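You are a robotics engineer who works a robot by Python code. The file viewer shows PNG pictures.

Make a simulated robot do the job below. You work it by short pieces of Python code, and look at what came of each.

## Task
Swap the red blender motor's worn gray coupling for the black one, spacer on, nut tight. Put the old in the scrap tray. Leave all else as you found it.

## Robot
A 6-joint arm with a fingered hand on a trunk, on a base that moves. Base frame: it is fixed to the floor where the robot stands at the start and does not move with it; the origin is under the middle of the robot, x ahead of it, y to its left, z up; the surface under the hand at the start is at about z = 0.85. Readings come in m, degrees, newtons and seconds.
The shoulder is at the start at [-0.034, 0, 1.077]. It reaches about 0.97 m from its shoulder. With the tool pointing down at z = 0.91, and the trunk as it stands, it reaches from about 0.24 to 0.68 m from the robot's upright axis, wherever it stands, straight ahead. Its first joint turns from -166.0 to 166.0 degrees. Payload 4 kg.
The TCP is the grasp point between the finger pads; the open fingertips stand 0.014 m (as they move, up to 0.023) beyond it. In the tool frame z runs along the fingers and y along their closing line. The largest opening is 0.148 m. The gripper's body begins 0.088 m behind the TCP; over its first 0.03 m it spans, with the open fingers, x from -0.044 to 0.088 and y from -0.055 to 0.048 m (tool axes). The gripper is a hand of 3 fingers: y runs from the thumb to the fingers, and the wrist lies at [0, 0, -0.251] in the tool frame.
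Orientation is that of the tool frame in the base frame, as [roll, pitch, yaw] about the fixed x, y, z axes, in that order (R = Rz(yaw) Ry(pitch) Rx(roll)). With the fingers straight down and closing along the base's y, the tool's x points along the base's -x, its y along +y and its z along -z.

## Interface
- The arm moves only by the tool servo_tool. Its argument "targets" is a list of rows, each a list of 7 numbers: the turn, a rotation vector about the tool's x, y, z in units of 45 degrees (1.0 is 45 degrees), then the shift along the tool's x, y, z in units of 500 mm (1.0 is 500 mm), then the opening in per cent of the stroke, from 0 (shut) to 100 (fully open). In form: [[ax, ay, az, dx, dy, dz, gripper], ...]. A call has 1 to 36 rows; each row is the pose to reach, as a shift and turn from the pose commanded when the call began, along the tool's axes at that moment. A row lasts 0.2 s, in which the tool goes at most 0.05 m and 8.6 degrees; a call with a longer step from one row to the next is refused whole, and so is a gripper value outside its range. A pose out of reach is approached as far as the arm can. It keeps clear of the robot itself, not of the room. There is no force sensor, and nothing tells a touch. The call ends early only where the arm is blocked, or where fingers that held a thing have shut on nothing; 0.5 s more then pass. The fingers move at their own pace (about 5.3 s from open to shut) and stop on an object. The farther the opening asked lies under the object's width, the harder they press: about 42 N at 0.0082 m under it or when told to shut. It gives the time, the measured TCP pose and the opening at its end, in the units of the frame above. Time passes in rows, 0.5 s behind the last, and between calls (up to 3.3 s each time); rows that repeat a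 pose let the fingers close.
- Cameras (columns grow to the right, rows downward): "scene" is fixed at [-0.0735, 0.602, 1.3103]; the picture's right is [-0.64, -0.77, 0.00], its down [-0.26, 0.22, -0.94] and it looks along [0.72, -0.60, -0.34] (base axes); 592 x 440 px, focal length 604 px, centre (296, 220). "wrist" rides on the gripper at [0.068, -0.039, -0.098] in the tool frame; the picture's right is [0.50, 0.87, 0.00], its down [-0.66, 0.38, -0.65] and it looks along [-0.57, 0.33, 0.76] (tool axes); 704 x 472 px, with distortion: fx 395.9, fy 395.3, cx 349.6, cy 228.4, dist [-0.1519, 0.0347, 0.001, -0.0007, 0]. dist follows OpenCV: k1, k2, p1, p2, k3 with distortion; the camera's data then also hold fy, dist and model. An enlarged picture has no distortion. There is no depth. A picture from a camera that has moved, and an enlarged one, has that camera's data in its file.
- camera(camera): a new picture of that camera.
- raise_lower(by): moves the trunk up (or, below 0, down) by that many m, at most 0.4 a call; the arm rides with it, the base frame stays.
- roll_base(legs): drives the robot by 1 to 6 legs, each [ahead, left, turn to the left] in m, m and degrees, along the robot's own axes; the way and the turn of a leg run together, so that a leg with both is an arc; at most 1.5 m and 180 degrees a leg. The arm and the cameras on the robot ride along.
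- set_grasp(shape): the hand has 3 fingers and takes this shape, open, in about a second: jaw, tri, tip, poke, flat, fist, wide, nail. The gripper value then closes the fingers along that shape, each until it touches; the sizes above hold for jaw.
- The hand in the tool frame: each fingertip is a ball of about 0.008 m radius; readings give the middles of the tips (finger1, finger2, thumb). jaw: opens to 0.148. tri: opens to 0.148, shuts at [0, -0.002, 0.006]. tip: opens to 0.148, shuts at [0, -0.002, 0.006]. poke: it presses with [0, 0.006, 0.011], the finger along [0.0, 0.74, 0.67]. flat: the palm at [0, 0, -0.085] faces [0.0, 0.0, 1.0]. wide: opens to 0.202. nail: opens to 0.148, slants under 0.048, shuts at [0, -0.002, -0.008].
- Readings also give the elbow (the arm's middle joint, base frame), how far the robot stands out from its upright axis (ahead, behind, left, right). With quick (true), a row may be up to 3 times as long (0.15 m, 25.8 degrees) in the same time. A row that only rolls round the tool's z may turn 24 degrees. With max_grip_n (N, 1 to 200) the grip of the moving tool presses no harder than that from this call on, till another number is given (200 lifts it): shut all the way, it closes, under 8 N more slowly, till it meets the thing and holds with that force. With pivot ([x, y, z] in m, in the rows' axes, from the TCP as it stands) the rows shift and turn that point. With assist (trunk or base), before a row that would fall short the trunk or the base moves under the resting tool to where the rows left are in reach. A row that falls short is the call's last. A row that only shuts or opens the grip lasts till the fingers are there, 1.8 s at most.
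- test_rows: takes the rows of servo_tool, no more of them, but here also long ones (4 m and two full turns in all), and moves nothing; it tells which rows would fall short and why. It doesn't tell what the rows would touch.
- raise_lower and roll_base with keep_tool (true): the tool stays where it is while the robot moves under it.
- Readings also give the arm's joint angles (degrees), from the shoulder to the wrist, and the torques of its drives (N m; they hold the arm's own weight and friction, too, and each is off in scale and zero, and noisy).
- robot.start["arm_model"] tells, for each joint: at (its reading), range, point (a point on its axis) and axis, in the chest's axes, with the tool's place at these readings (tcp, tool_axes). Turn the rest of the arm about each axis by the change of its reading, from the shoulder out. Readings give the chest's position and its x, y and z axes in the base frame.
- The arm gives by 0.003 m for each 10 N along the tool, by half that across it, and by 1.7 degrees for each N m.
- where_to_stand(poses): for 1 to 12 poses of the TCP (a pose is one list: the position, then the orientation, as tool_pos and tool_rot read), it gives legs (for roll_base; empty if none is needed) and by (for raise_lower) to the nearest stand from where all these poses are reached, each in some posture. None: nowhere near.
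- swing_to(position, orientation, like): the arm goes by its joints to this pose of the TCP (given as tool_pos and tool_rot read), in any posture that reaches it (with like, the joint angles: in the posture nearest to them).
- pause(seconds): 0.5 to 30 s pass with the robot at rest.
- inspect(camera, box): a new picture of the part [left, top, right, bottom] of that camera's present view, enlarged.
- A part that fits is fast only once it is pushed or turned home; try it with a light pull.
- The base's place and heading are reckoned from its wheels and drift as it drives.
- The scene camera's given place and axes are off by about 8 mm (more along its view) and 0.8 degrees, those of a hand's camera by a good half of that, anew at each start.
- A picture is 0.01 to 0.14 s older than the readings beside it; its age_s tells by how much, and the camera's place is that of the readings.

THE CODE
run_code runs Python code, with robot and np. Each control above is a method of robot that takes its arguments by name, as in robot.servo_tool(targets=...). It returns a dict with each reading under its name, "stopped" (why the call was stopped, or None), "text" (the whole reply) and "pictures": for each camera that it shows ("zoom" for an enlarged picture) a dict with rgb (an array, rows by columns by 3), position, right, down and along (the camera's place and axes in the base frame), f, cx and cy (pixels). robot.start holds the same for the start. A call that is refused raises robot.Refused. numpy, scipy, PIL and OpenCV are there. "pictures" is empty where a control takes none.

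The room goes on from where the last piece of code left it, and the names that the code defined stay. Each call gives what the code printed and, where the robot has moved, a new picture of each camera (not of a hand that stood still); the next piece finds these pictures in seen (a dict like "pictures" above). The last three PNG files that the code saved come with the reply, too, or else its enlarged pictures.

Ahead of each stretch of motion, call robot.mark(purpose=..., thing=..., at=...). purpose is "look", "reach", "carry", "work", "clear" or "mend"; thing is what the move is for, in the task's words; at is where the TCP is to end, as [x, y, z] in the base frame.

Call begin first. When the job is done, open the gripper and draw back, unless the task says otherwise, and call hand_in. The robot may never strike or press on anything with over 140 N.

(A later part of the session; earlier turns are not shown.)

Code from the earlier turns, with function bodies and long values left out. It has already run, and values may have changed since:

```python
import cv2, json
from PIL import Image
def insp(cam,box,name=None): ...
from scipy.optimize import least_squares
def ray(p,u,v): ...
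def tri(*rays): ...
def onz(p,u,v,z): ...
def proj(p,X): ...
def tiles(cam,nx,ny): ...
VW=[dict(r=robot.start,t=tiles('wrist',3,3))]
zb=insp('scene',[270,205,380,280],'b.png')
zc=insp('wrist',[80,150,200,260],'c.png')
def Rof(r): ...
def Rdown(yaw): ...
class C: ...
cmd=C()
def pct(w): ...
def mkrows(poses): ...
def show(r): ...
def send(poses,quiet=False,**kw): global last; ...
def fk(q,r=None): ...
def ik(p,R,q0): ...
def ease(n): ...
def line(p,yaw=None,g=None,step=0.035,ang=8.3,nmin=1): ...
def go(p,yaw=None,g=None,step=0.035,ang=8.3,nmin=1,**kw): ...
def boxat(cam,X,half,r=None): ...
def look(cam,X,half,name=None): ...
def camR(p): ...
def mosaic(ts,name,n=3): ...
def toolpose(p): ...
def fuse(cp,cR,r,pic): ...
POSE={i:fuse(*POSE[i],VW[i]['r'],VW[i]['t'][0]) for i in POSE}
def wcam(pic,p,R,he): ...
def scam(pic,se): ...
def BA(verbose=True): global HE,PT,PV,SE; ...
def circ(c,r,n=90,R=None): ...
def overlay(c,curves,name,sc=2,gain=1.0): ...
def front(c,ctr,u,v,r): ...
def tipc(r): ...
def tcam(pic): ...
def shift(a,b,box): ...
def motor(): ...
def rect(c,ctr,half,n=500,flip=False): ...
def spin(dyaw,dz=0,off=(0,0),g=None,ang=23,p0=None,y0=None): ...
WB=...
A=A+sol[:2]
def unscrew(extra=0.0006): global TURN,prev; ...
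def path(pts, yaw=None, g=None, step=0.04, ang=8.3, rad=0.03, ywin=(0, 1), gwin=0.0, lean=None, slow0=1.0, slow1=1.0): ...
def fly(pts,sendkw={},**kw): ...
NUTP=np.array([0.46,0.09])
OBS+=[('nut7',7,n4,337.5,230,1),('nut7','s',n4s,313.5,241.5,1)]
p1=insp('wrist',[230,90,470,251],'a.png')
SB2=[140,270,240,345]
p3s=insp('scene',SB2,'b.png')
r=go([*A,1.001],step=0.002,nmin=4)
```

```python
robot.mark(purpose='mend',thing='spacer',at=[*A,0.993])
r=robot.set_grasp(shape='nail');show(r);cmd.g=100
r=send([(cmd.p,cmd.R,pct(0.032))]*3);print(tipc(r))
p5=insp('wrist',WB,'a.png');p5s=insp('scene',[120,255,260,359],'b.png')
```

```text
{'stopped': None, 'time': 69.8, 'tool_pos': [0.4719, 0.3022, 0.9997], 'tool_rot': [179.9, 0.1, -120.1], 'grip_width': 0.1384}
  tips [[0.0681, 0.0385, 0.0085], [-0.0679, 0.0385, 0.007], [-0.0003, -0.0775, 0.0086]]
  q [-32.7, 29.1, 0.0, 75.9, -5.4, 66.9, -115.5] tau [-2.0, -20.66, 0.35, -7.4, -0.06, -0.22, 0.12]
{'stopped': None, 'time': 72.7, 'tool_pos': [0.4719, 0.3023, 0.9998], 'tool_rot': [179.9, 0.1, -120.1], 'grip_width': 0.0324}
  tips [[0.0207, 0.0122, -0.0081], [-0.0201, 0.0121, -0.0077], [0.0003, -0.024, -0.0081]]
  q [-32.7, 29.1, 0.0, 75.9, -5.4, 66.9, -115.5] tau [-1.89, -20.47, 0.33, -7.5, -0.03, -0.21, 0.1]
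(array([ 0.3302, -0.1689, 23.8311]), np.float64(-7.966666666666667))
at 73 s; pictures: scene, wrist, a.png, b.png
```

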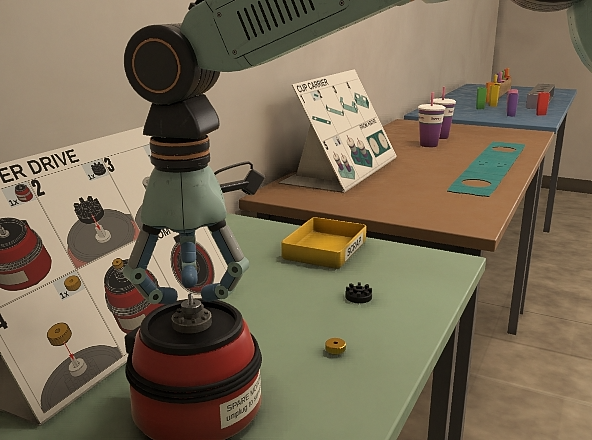

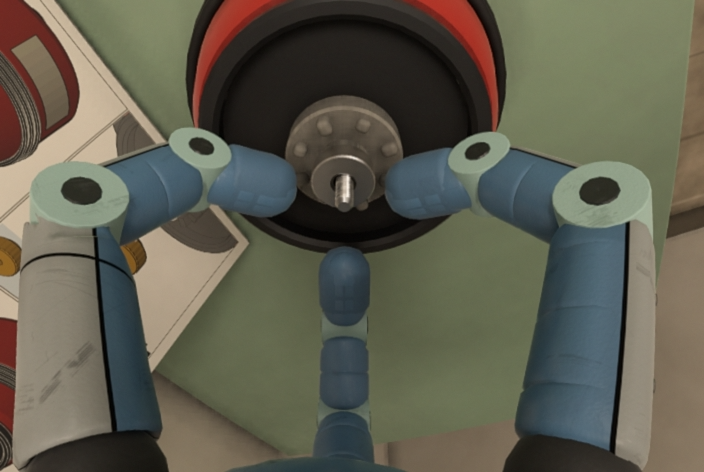

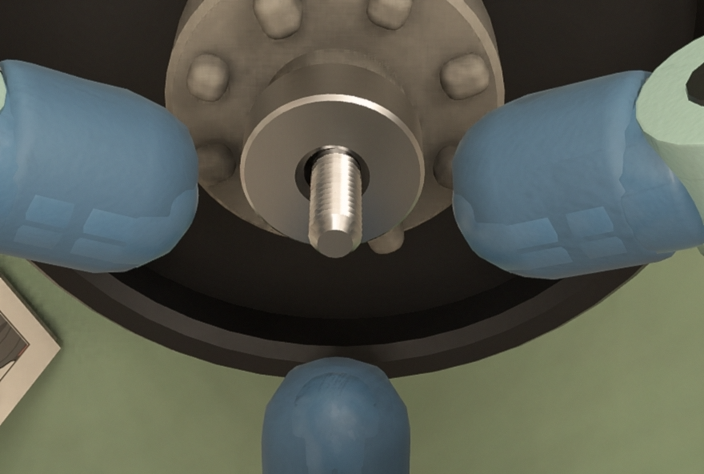

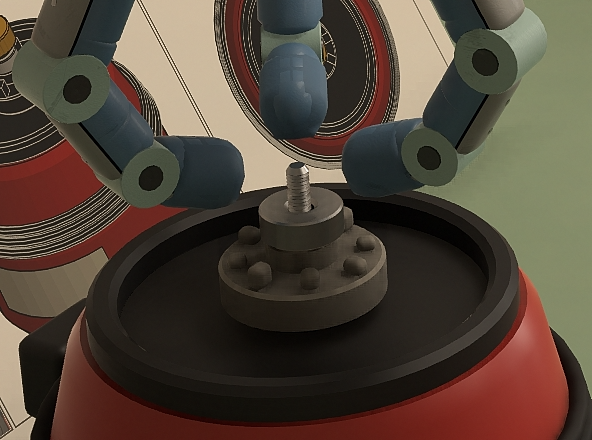

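```python
def tool_now():
    return cmd.p+np.array([0.0007,-0.0003,-0.0003]),cmd.R
def profile(c,az,p0,r0=0.005,r1=0.06,z0=-0.025,z1=0.03,sc=14000):
    rr=np.arange(r0,r1,1/sc);zz=np.arange(z1,z0,-1/sc);Rr,Zz=np.meshgrid(rr,zz)
    P=p0+np.c_[Rr.ravel()*np.cos(np.radians(az)),Rr.ravel()*np.sin(np.radians(az)),Zz.ravel()]
    uv=proj(c,P).astype(np.float32);im=cv2.remap(c['rgb'],uv[:,0].reshape(Rr.shape),uv[:,1].reshape(Rr.shape),cv2.INTER_CUBIC)
    im=np.clip(255*(im/255.)**0.6,0,255).astype(np.uint8)
    for r_ in np.arange(0.005,r1,0.005):
        x=int((r_-r0)*sc);im[::4,x]=(255,255,0);cv2.putText(im,str(round(r_*1000)),(x+2,12),0,0.4,(255,0,0))
    for z_ in np.arange(z0+0.005,z1,0.005):
        y=int((z1-z_)*sc);im[y,::4]=(255,255,0);cv2.putText(im,str(round(z_*1000)),(2,y-2),0,0.4,(255,0,0))
    return im
q1=insp('scene',[135,265,235,339]);tp,_=tool_now()
Image.fromarray(np.hstack([profile(scam(q1,SE),az,tp) for az in (90,210)])).save('a.png')
Image.fromarray(np.hstack([profile(scam(p3s,SE),az,np.r_[tp[:2],0.9904]) for az in (90,210)])).save('b.png')
```

```text
at 73 s; pictures: a.png, b.png
```

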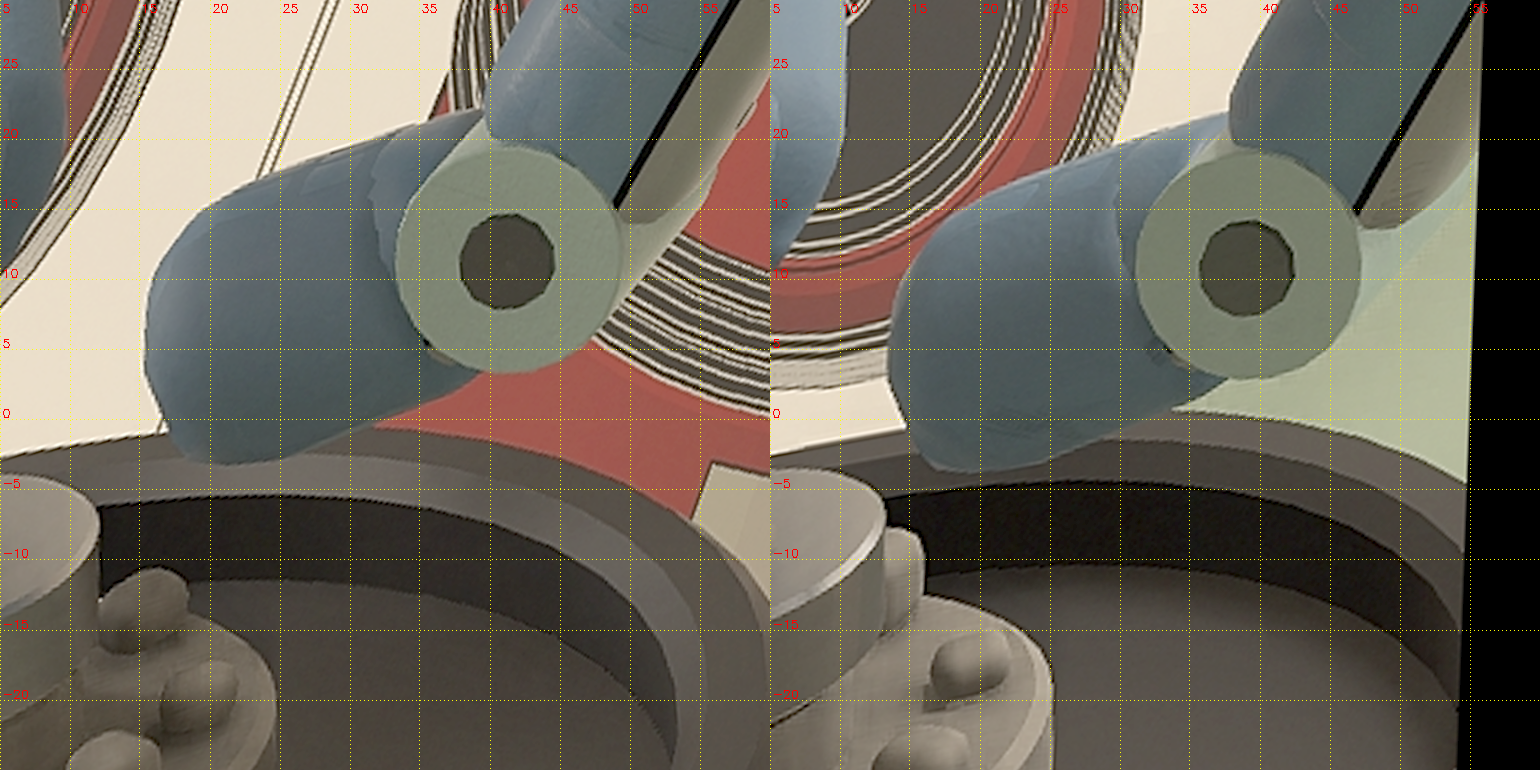

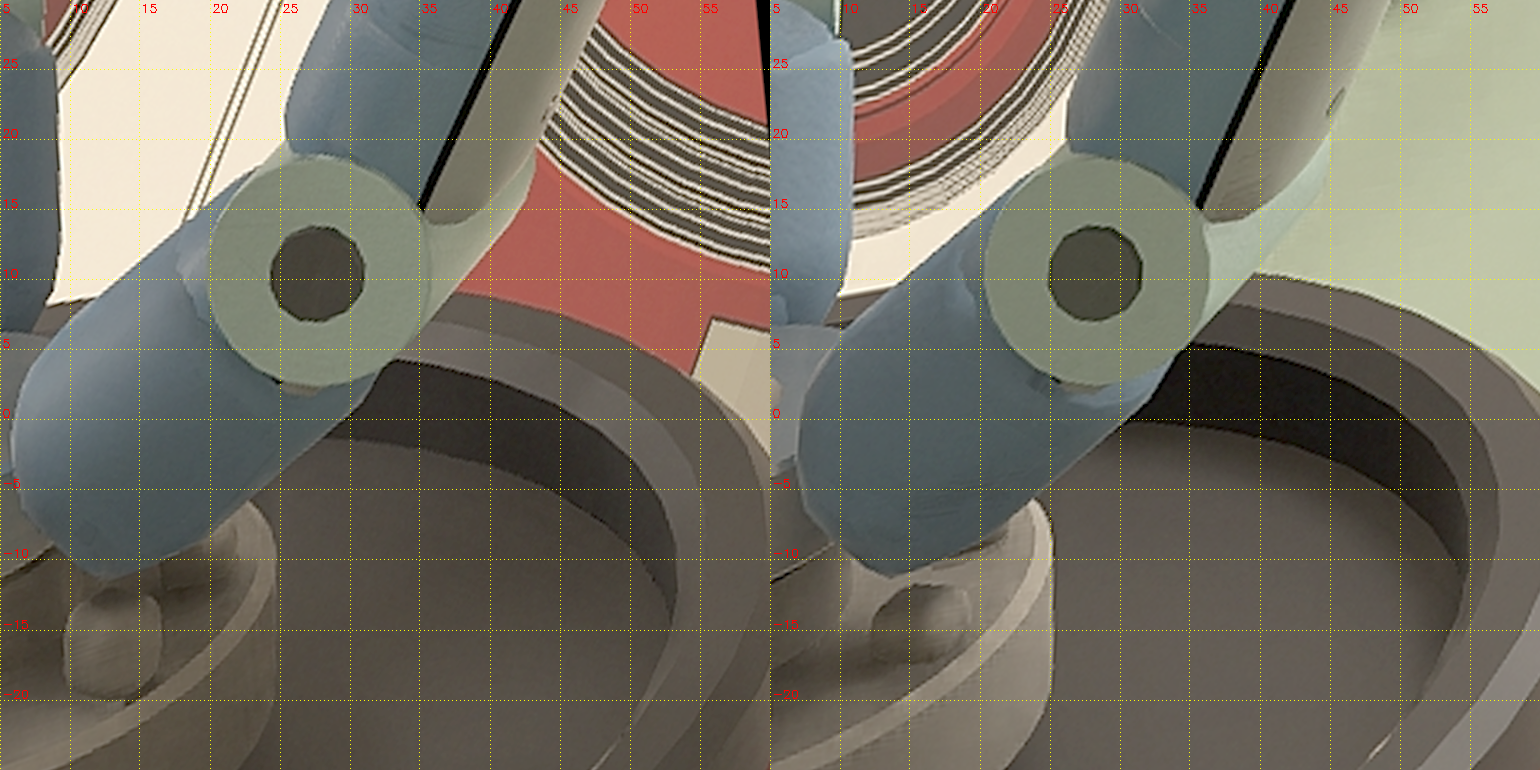

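```python
robot.mark(purpose='reach',thing='spacer',at=[*A,0.9815])
r=go([*A,0.9815],yaw=-133,g=pct(0.027),step=0.006,nmin=3);print(tipc(r))
p6=insp('wrist',WB,'a.png');p6s=insp('scene',SB2,'b.png')
```

```text
{'stopped': None, 'time': 73.9, 'tool_pos': [0.4716, 0.3017, 0.9808], 'tool_rot': [179.9, 0.1, -133.1], 'grip_width': 0.0263}
  tips [[0.0187, 0.0101, -0.0078], [-0.0181, 0.0109, -0.0075], [-0.0009, -0.021, -0.0083]]
  q [-32.5, 30.0, 0.0, 77.6, -5.5, 64.3, -102.4] tau [-1.63, -19.38, 0.34, -6.94, -0.06, -0.19, 0.09]
(array([ 0.0742,  0.1123, 21.1347]), np.float64(-7.866666666666666))
at 74 s; pictures: scene, wrist, a.png, b.png
```

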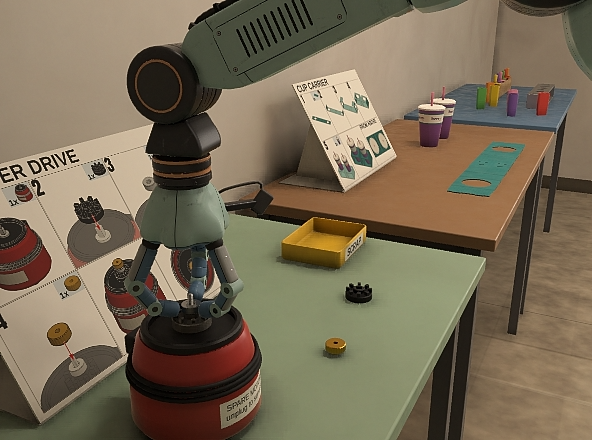

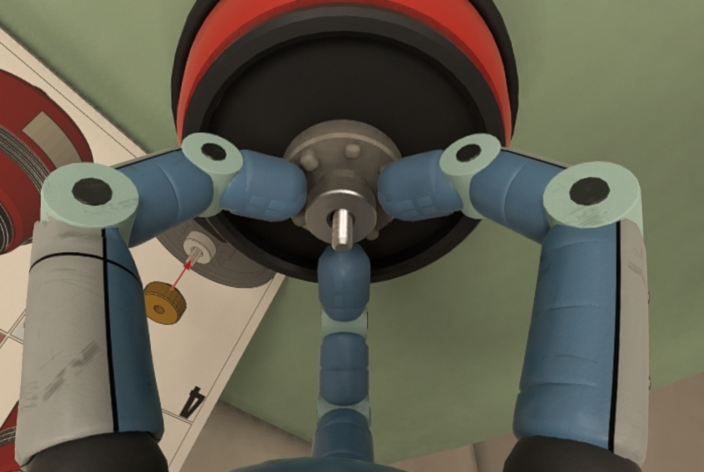

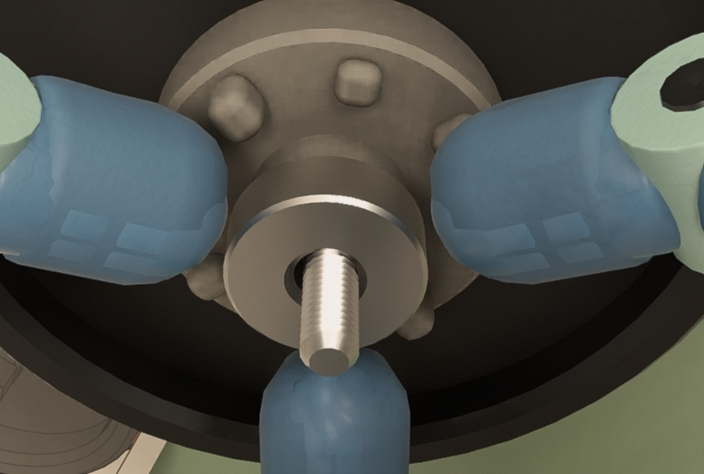

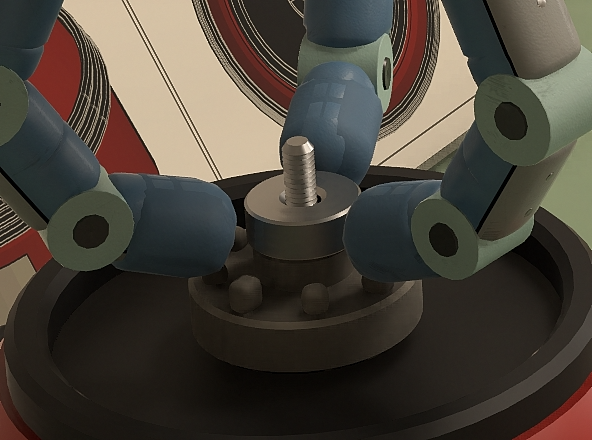

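```python
r=send([(cmd.p,cmd.R,0)]*2,max_grip_n=5);print(tipc(r))
p7=insp('wrist',WB);p7s=insp('scene',SB2,'c.png')
robot.mark(purpose='carry',thing='spacer',at=[0.54,0.085,0.853])
r=go([*A,0.9875],step=0.003,nmin=3);print(tipc(r))
p8=insp('wrist',WB,'a.png');p8s=insp('scene',SB2,'b.png')
```

```text
{'stopped': None, 'time': 75.1, 'tool_pos': [0.4714, 0.3018, 0.9803], 'tool_rot': [179.9, 0.1, -133.0], 'grip_width': 0.0189}
  tips [[0.0148, 0.0079, -0.0081], [-0.0156, 0.0085, -0.0082], [-0.0003, -0.0173, -0.0094]]
  q [-32.5, 30.0, 0.0, 77.7, -5.5, 64.3, -102.5] tau [-1.88, -20.56, 0.4, -7.34, -0.08, -0.18, 0.11]
(array([-0.5622, -0.0189, 17.2831]), np.float64(-8.566666666666666))
{'stopped': None, 'time': 76.2, 'tool_pos': [0.4719, 0.3019, 0.9868], 'tool_rot': [179.9, 0.1, -133.0], 'grip_width': 0.019}
  tips [[0.0148, 0.0079, -0.0081], [-0.0156, 0.0085, -0.0082], [-0.0003, -0.0173, -0.0094]]
  q [-32.5, 29.7, 0.0, 77.3, -5.5, 64.9, -102.5] tau [-1.96, -20.6, 0.49, -7.92, -0.04, -0.11, 0.09]
(array([-0.5622, -0.0189, 17.2831]), np.float64(-8.566666666666666))
at 76 s; pictures: scene, wrist, c.png, a.png, b.png
```

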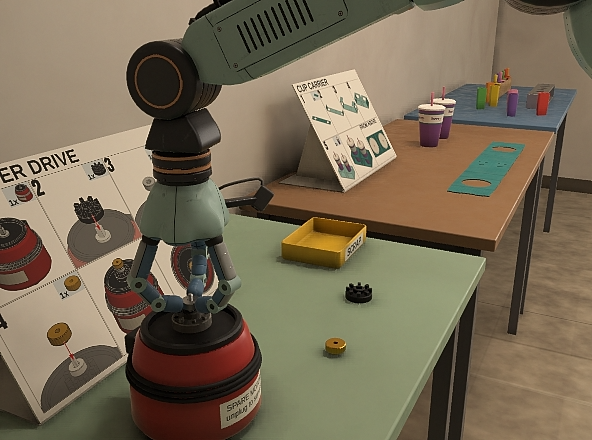

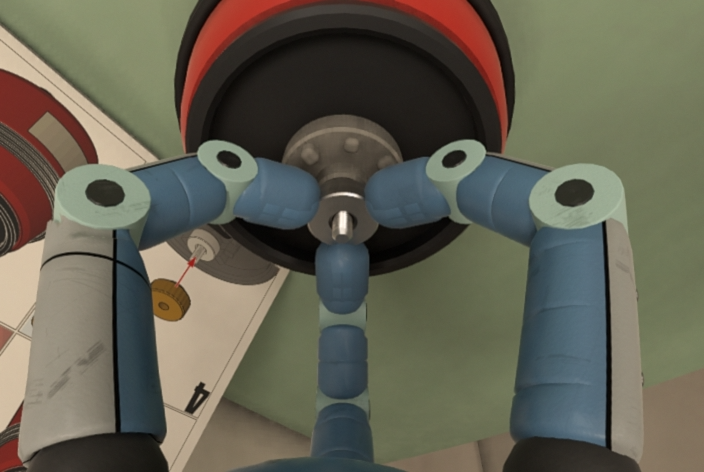

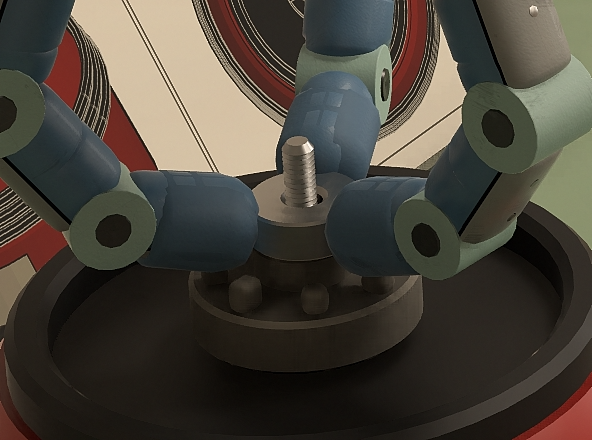

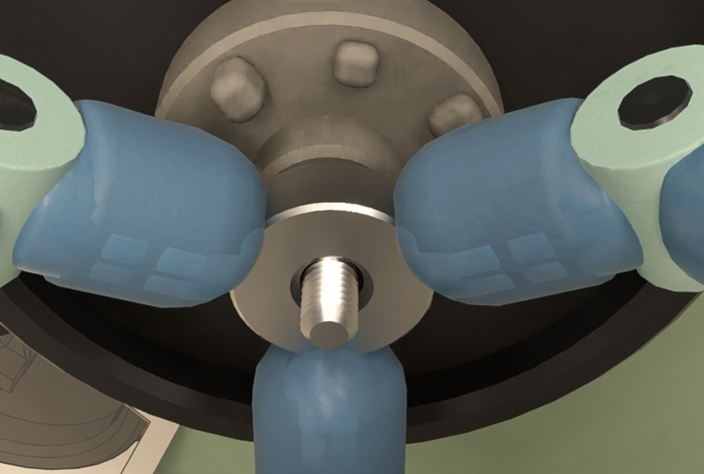

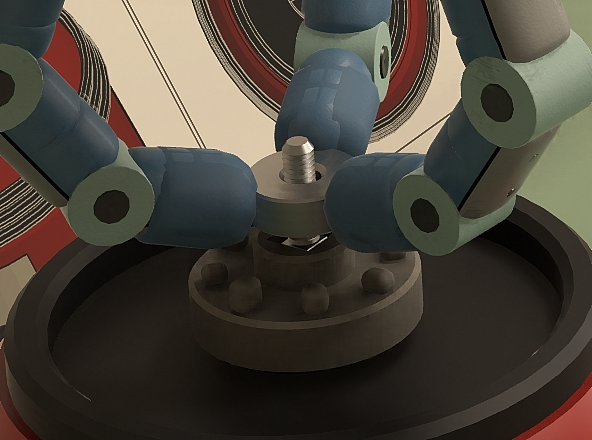

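```python
SPP=np.array([0.55,0.085])
robot.mark(purpose='carry',thing='spacer',at=[*SPP,0.852])
r=fly([[*A,1.05],[0.535,0.14,1.03],[*SPP,0.95],[*SPP,0.858]],yaw=-135,ywin=(0.25,0.9),step=0.028)
p9=insp('wrist',WB,'a.png');SPB=boxat('scene',[*SPP,0.86],45);p9s=insp('scene',SPB,'b.png')
sh1=insp('scene',SB2,'c.png')
```

```text
{'stopped': None, 'time': 80.9, 'tool_pos': [0.5509, 0.0838, 0.8577], 'tool_rot': [180.0, 0.1, -134.9], 'grip_width': 0.019}
  tips [[0.0148, 0.0079, -0.0081], [-0.015, 0.0067, -0.0093], [-0.0003, -0.0173, -0.0094]]
  q [-8.4, 38.1, 0.0, 82.6, -1.8, 49.8, -125.7] tau [-0.52, -22.18, 0.39, -6.41, -0.04, -0.24, 0.15]
at 81 s; pictures: scene, wrist, a.png, b.png, c.png
```

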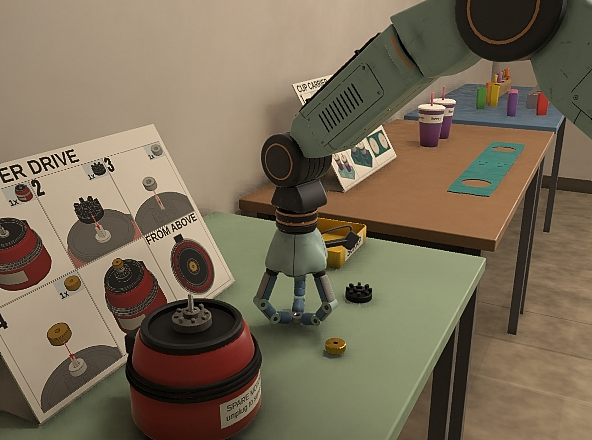

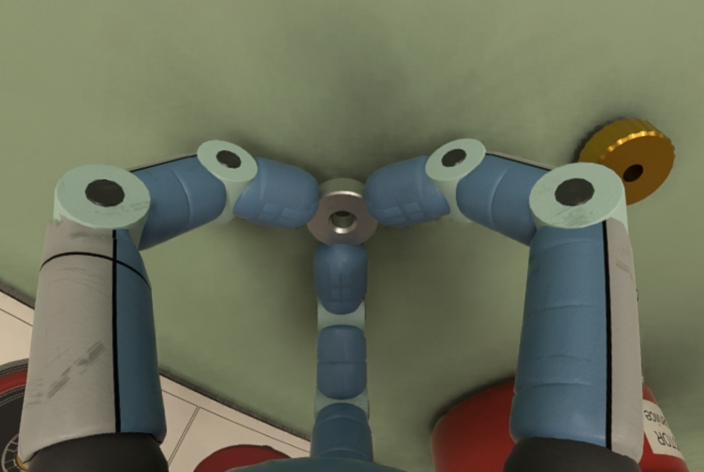

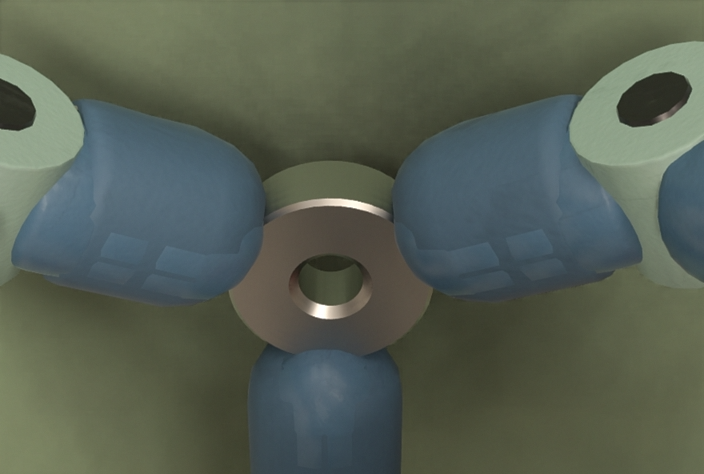

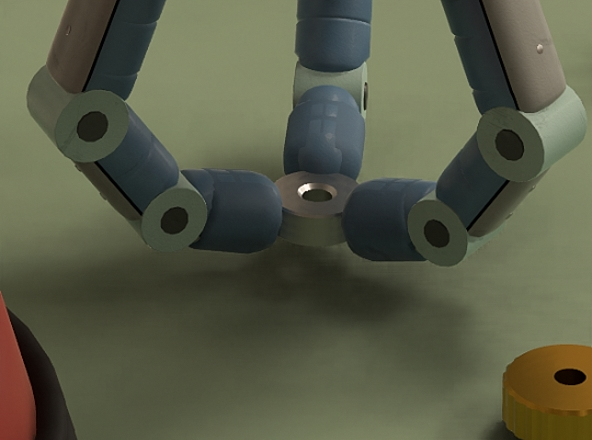

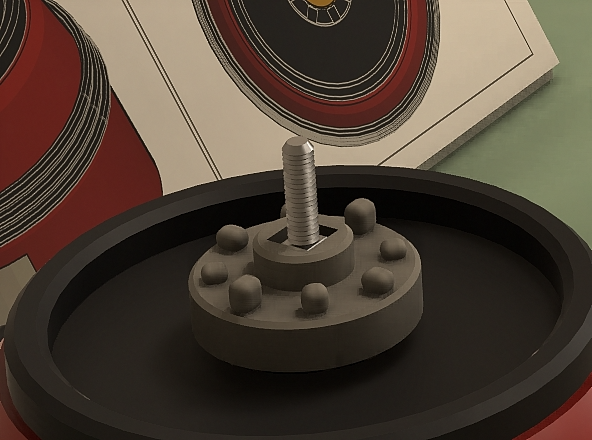

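```python
r=go([*SPP,0.8505],step=0.003,nmin=3)
p10=insp('wrist',WB,'a.png');p10s=insp('scene',SPB,'b.png');print(shift(p9s,p10s,(280,170,355,215)))
```

```text
{'stopped': None, 'time': 82.1, 'tool_pos': [0.5501, 0.085, 0.8502], 'tool_rot': [-179.9, 0.1, -134.9], 'grip_width': 0.0191}
  tips [[0.0148, 0.0079, -0.0081], [-0.015, 0.0067, -0.0093], [-0.0002, -0.0172, -0.0083]]
  q [-8.4, 38.8, 0.0, 82.8, -1.8, 48.9, -125.6] tau [-0.63, -22.38, 0.19, -6.59, -0.05, -0.22, 0.11]
(np.float32(-2.27), np.float32(34.95), 0.979)
at 82 s; pictures: scene, wrist, a.png, b.png
```

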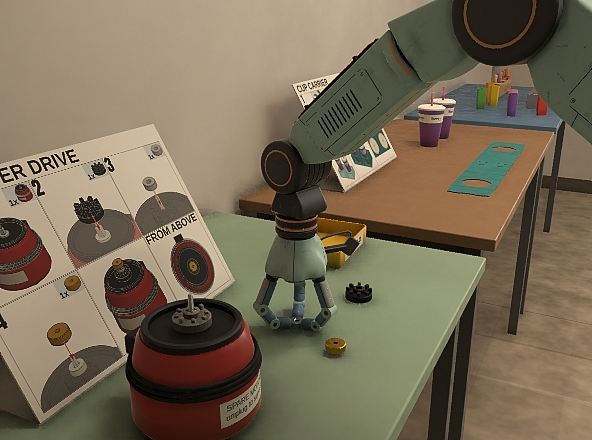

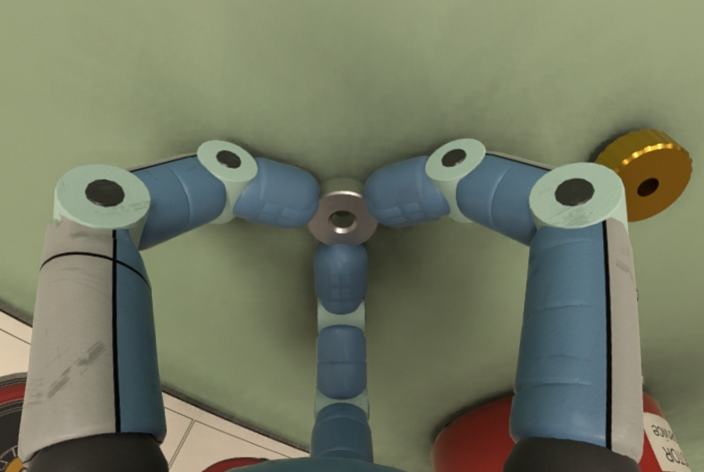

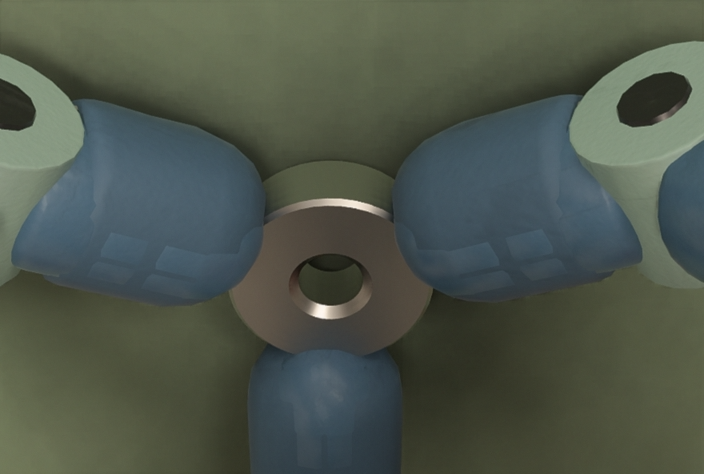

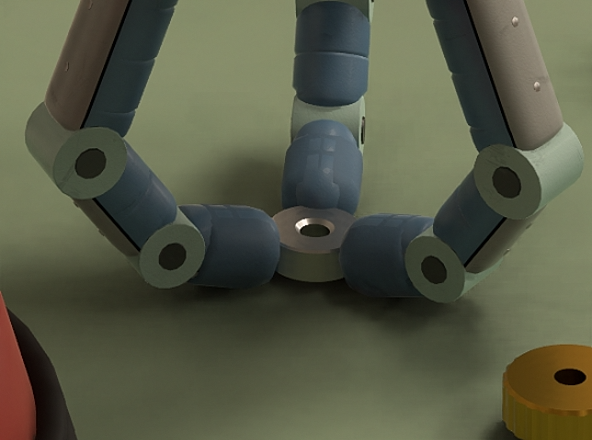

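```python
r=go([*SPP,0.8492])
p11s=insp('scene',SPB);print(shift(p10s,p11s,(280,205,355,250)))
robot.mark(purpose='clear',thing='spacer',at=[*SPP,0.90])
r=send([(cmd.p,cmd.R,pct(0.030))]*2)
p12=insp('wrist',WB,'a.png');p12s=insp('scene',SPB,'b.png');print(shift(p11s,p12s,(285,210,345,250)));POSE[8]=fuse(cmd.p,cmd.R,r,p12)
p12n=insp('wrist',[584,120,704,230],'c.png')
```

```text
{'stopped': None, 'time': 82.8, 'tool_pos': [0.5506, 0.0846, 0.8499], 'tool_rot': [-179.9, 0.1, -134.9], 'grip_width': 0.0186}
  tips [[0.0148, 0.0079, -0.0081], [-0.0149, 0.0078, -0.0093], [-0.0002, -0.0172, -0.0083]]
  q [-8.4, 38.8, 0.0, 82.7, -1.9, 48.9, -125.6] tau [-1.17, -21.14, 0.24, -5.64, -0.06, -0.2, 0.15]
(np.float32(1.05), np.float32(1.13), 0.974)
{'stopped': None, 'time': 84.1, 'tool_pos': [0.5505, 0.0846, 0.8498], 'tool_rot': [-179.9, 0.1, -134.9], 'grip_width': 0.0308}
  tips [[0.0213, 0.0116, -0.0093], [-0.0193, 0.011, -0.0091], [0.0005, -0.0228, -0.0082]]
  q [-8.4, 38.8, 0.0, 82.7, -1.9, 48.8, -125.6] tau [-0.86, -21.12, 0.39, -6.03, -0.05, -0.09, 0.18]
(np.float32(-0.4), np.float32(1.88), 0.831)
at 84 s; pictures: scene, wrist, a.png, b.png, c.png
```

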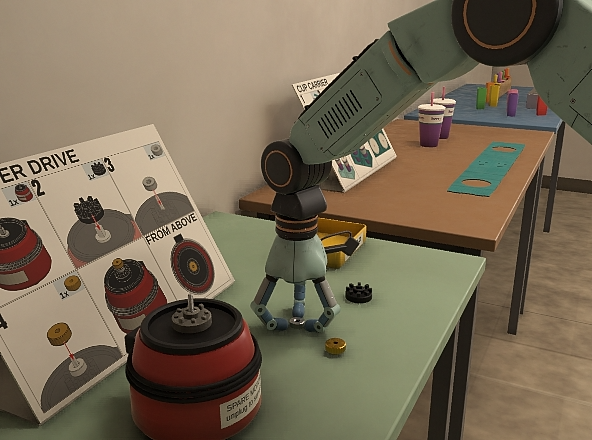

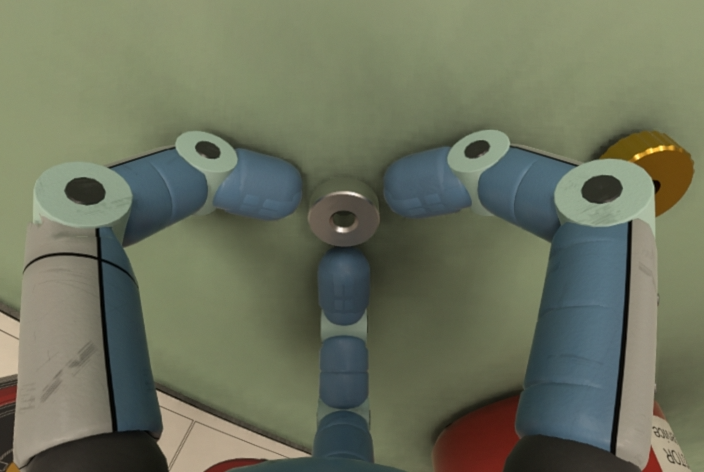

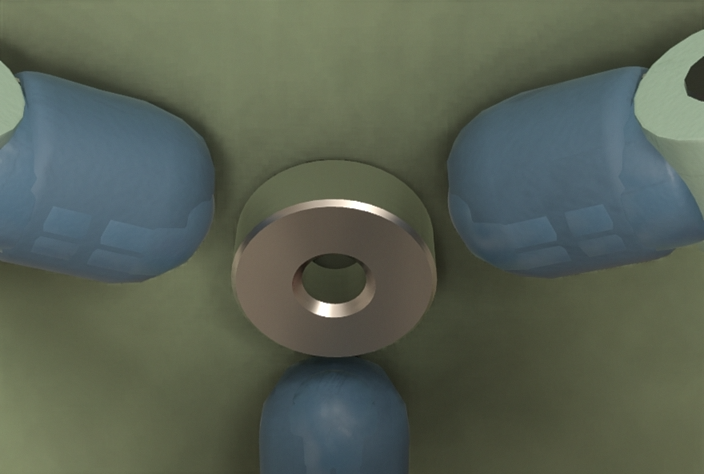

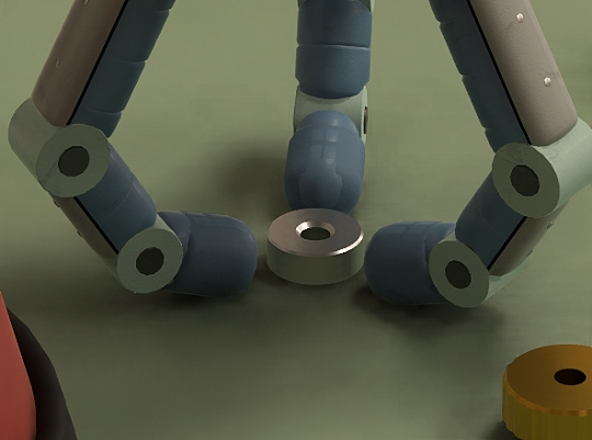

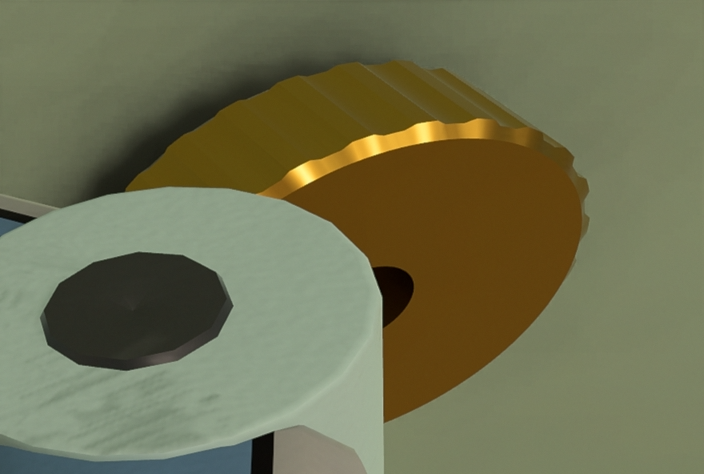

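```python
OBS+=[('sp8',8,p12,334,285.5,1),('sp8','s',p12s,314.5,231.5,1)];BA(False);print(HE,PT['sp8'],PV[8][1].inv().apply(PT['sp8']-PV[8][0]),PT['nut'],PT['blk'])
N=PT['nut'];rim=insp('scene',[125,280,260,380]);c=scam(rim,SE);c1=scam(sh1,SE)
def fitc(obs,x0):
    def f(x): return [np.linalg.norm(onz(cc,u,v,x[1])[:2]-N[:2])-x[0] for cc,u,v in obs]
    s=least_squares(f,x0);return s.x,s.fun
fl=fitc([(c1,48,340),(c1,561,293),(c1,150,249),(c1,450,223),(c1,100,274),(c1,520,248)],[.048,.96]);print('floor',fl)
ro=fitc([(c1,420,169),(c1,200,184),(c1,100,225),(c1,5,330),(c1,550,213)],[.056,.97]);print('rim outer',ro)
overlay(c,[circ([*N[:2],z],r,200) for r,z in [fl[0],ro[0],(0.050,ro[0][1]),(0.022,N[2]-.039)]],'a.png',gain=1.8)
t=VW[2]['t'][1];overlay(wcam(t,*PV[2],HE),[circ([*N[:2],z],r,200) for r,z in [fl[0],ro[0],(0.050,ro[0][1]),(0.022,N[2]-.039)]],'b.png',gain=1.8)
```

```text
[ 0.0006  0.0019 -0.0023 -0.005  -0.0064  0.0011] [0.5499 0.0842 0.8579] [ 0.0006 -0.0001 -0.0085] [0.4718 0.3023 1.0045] [ 0.5544 -0.0509  0.8692]
floor (array([0.0497, 0.9615]), array([-0.0001, -0.0002, -0.    , -0.0006,  0.0007,  0.0003]))
rim outer (array([0.0562, 0.9683]), array([ 0.0005,  0.0002, -0.0009,  0.0003, -0.0001]))
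at 84 s; pictures: a.png, b.png
```

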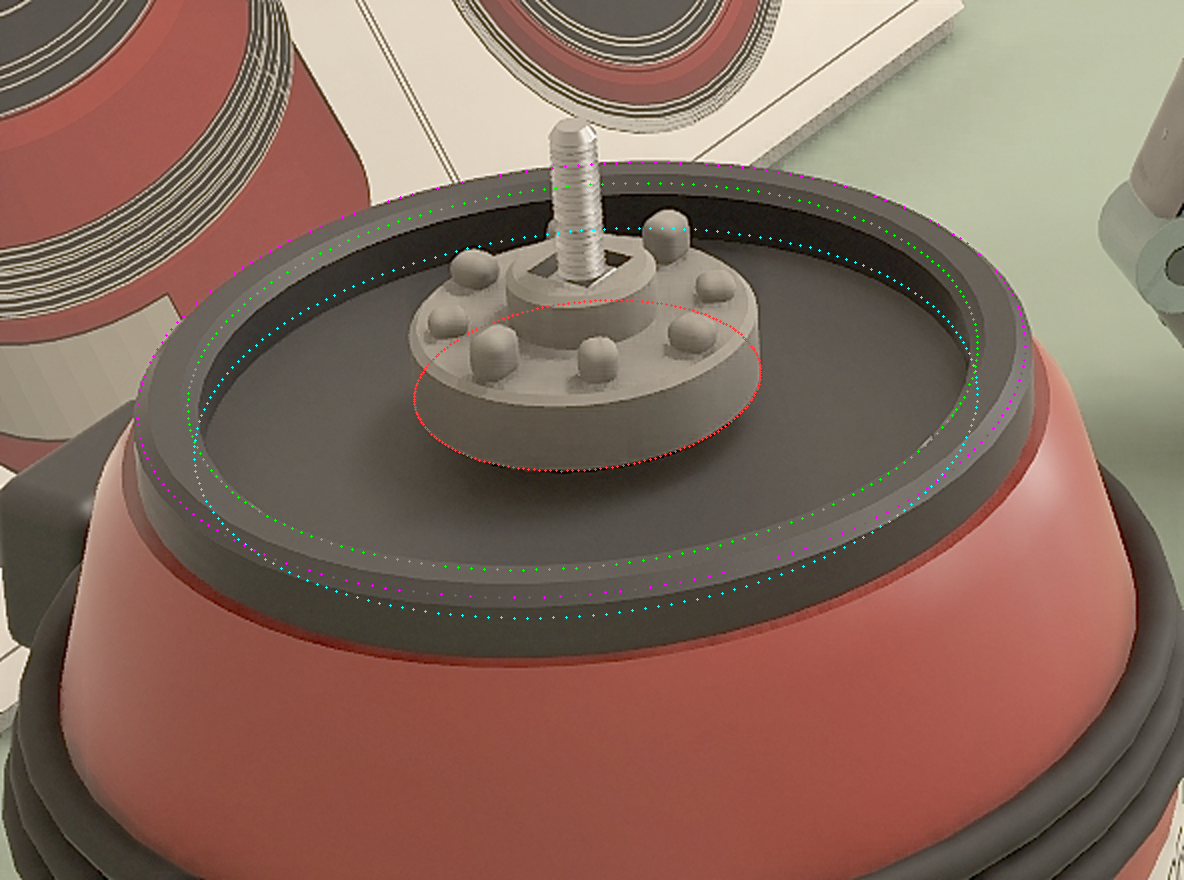

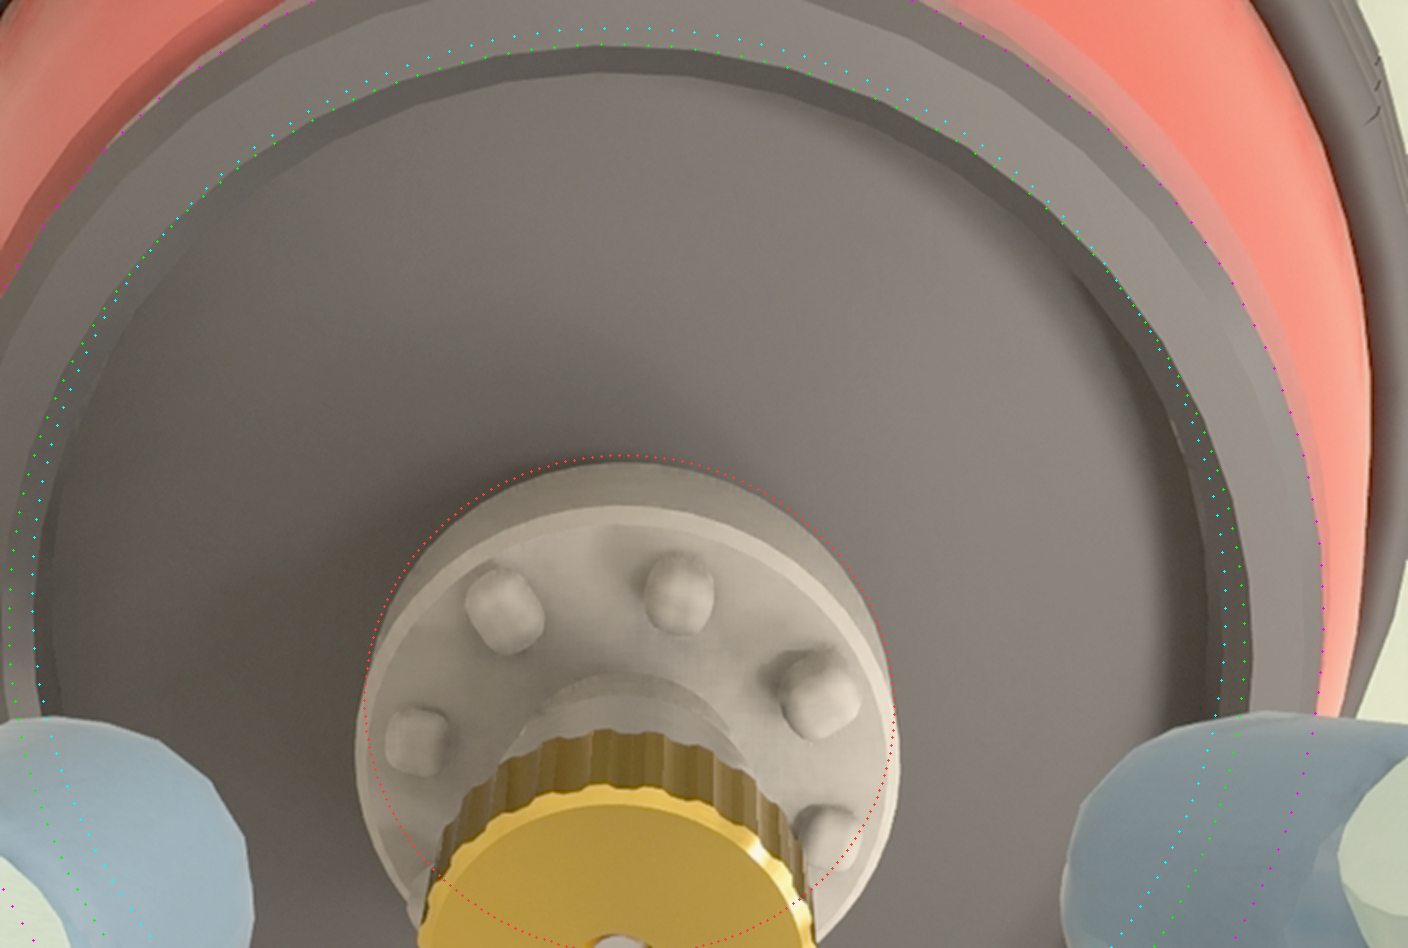

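```python
cw=tcam(seen['wrist'])
def knuckle(u,v,w):
    o,d=ray(cw,u,v);e=np.array([np.cos(np.pi/6),np.sin(np.pi/6),0]);n=np.array([np.sin(np.pi/6),-np.cos(np.pi/6),0])
    p=o+d*(w-o@n)/(d@n);return np.array([p@e,p[2]])
for nm,a_,b_ in [('nail31',(472,151),(601,190)),('nail19',(454,157),(574,191)),('jaw40',(462,143),(553,196)),('jaw55',(495,132),(584,191))]:
    print(nm,knuckle(*a_,.009),knuckle(*b_,.0095))
c=scam(zb,SE)
zr=0.885
edges={'nearshort':[(100,226),(340,266.5)],'nearlong':[(400,249),(505,139)],'farlong':[(80,204),(215,93)],'farshort':[(260,85),(490,120)]}
L={k:np.array([onz(c,*uv,zr)[:2] for uv in v]) for k,v in edges.items()}
for k,v in L.items(): d=v[1]-v[0];print(k,v.ravel(),np.degrees(np.arctan2(d[1],d[0]))%90)
ta=np.radians(25);e1=np.array([np.cos(ta),np.sin(ta)]);e2=np.array([-e1[1],e1[0]])
u0,u1=L['nearlong'].mean(0)@e1,L['farlong'].mean(0)@e1;v0,v1=L['farshort'].mean(0)@e2,L['nearshort'].mean(0)@e2
TC=e1*(u0+u1)/2+e2*(v0+v1)/2;print(TC,u1-u0,v1-v0)
def rectpts(z): 
    cs=[e1*a+e2*b for a,b in [(u0,v0),(u1,v0),(u1,v1),(u0,v1),(u0,v0)]]
    return np.vstack([np.c_[np.linspace(cs[i],cs[i+1],40),np.full(40,z)] for i in range(4)])
overlay(wcam(zc,*PV[0],HE),[rectpts(zr),rectpts(0.8505)],'a.png');overlay(c,[rectpts(zr),rectpts(0.8505)],'b.png')
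```

```text
nail31 [ 0.0426 -0.015 ] [ 0.0609 -0.0445]
nail19 [ 0.038  -0.0141] [ 0.0568 -0.0421]
jaw40 [ 0.0412 -0.0097] [ 0.053  -0.0411]
jaw55 [ 0.0498 -0.0114] [ 0.0583 -0.0431]
nearshort [ 0.746  -0.0576  0.6669 -0.0973] 26.620368809464168
nearlong [ 0.6653 -0.1235  0.7182 -0.2279] 26.88843066404315
farlong [ 0.7665 -0.0651  0.8247 -0.1776] 27.315776712939027
farshort [ 0.8206 -0.1972  0.7363 -0.2382] 25.935052146937295
[ 0.7431 -0.1473] 0.11707270769351508 0.15756239220384466
at 84 s; pictures: a.png, b.png
```

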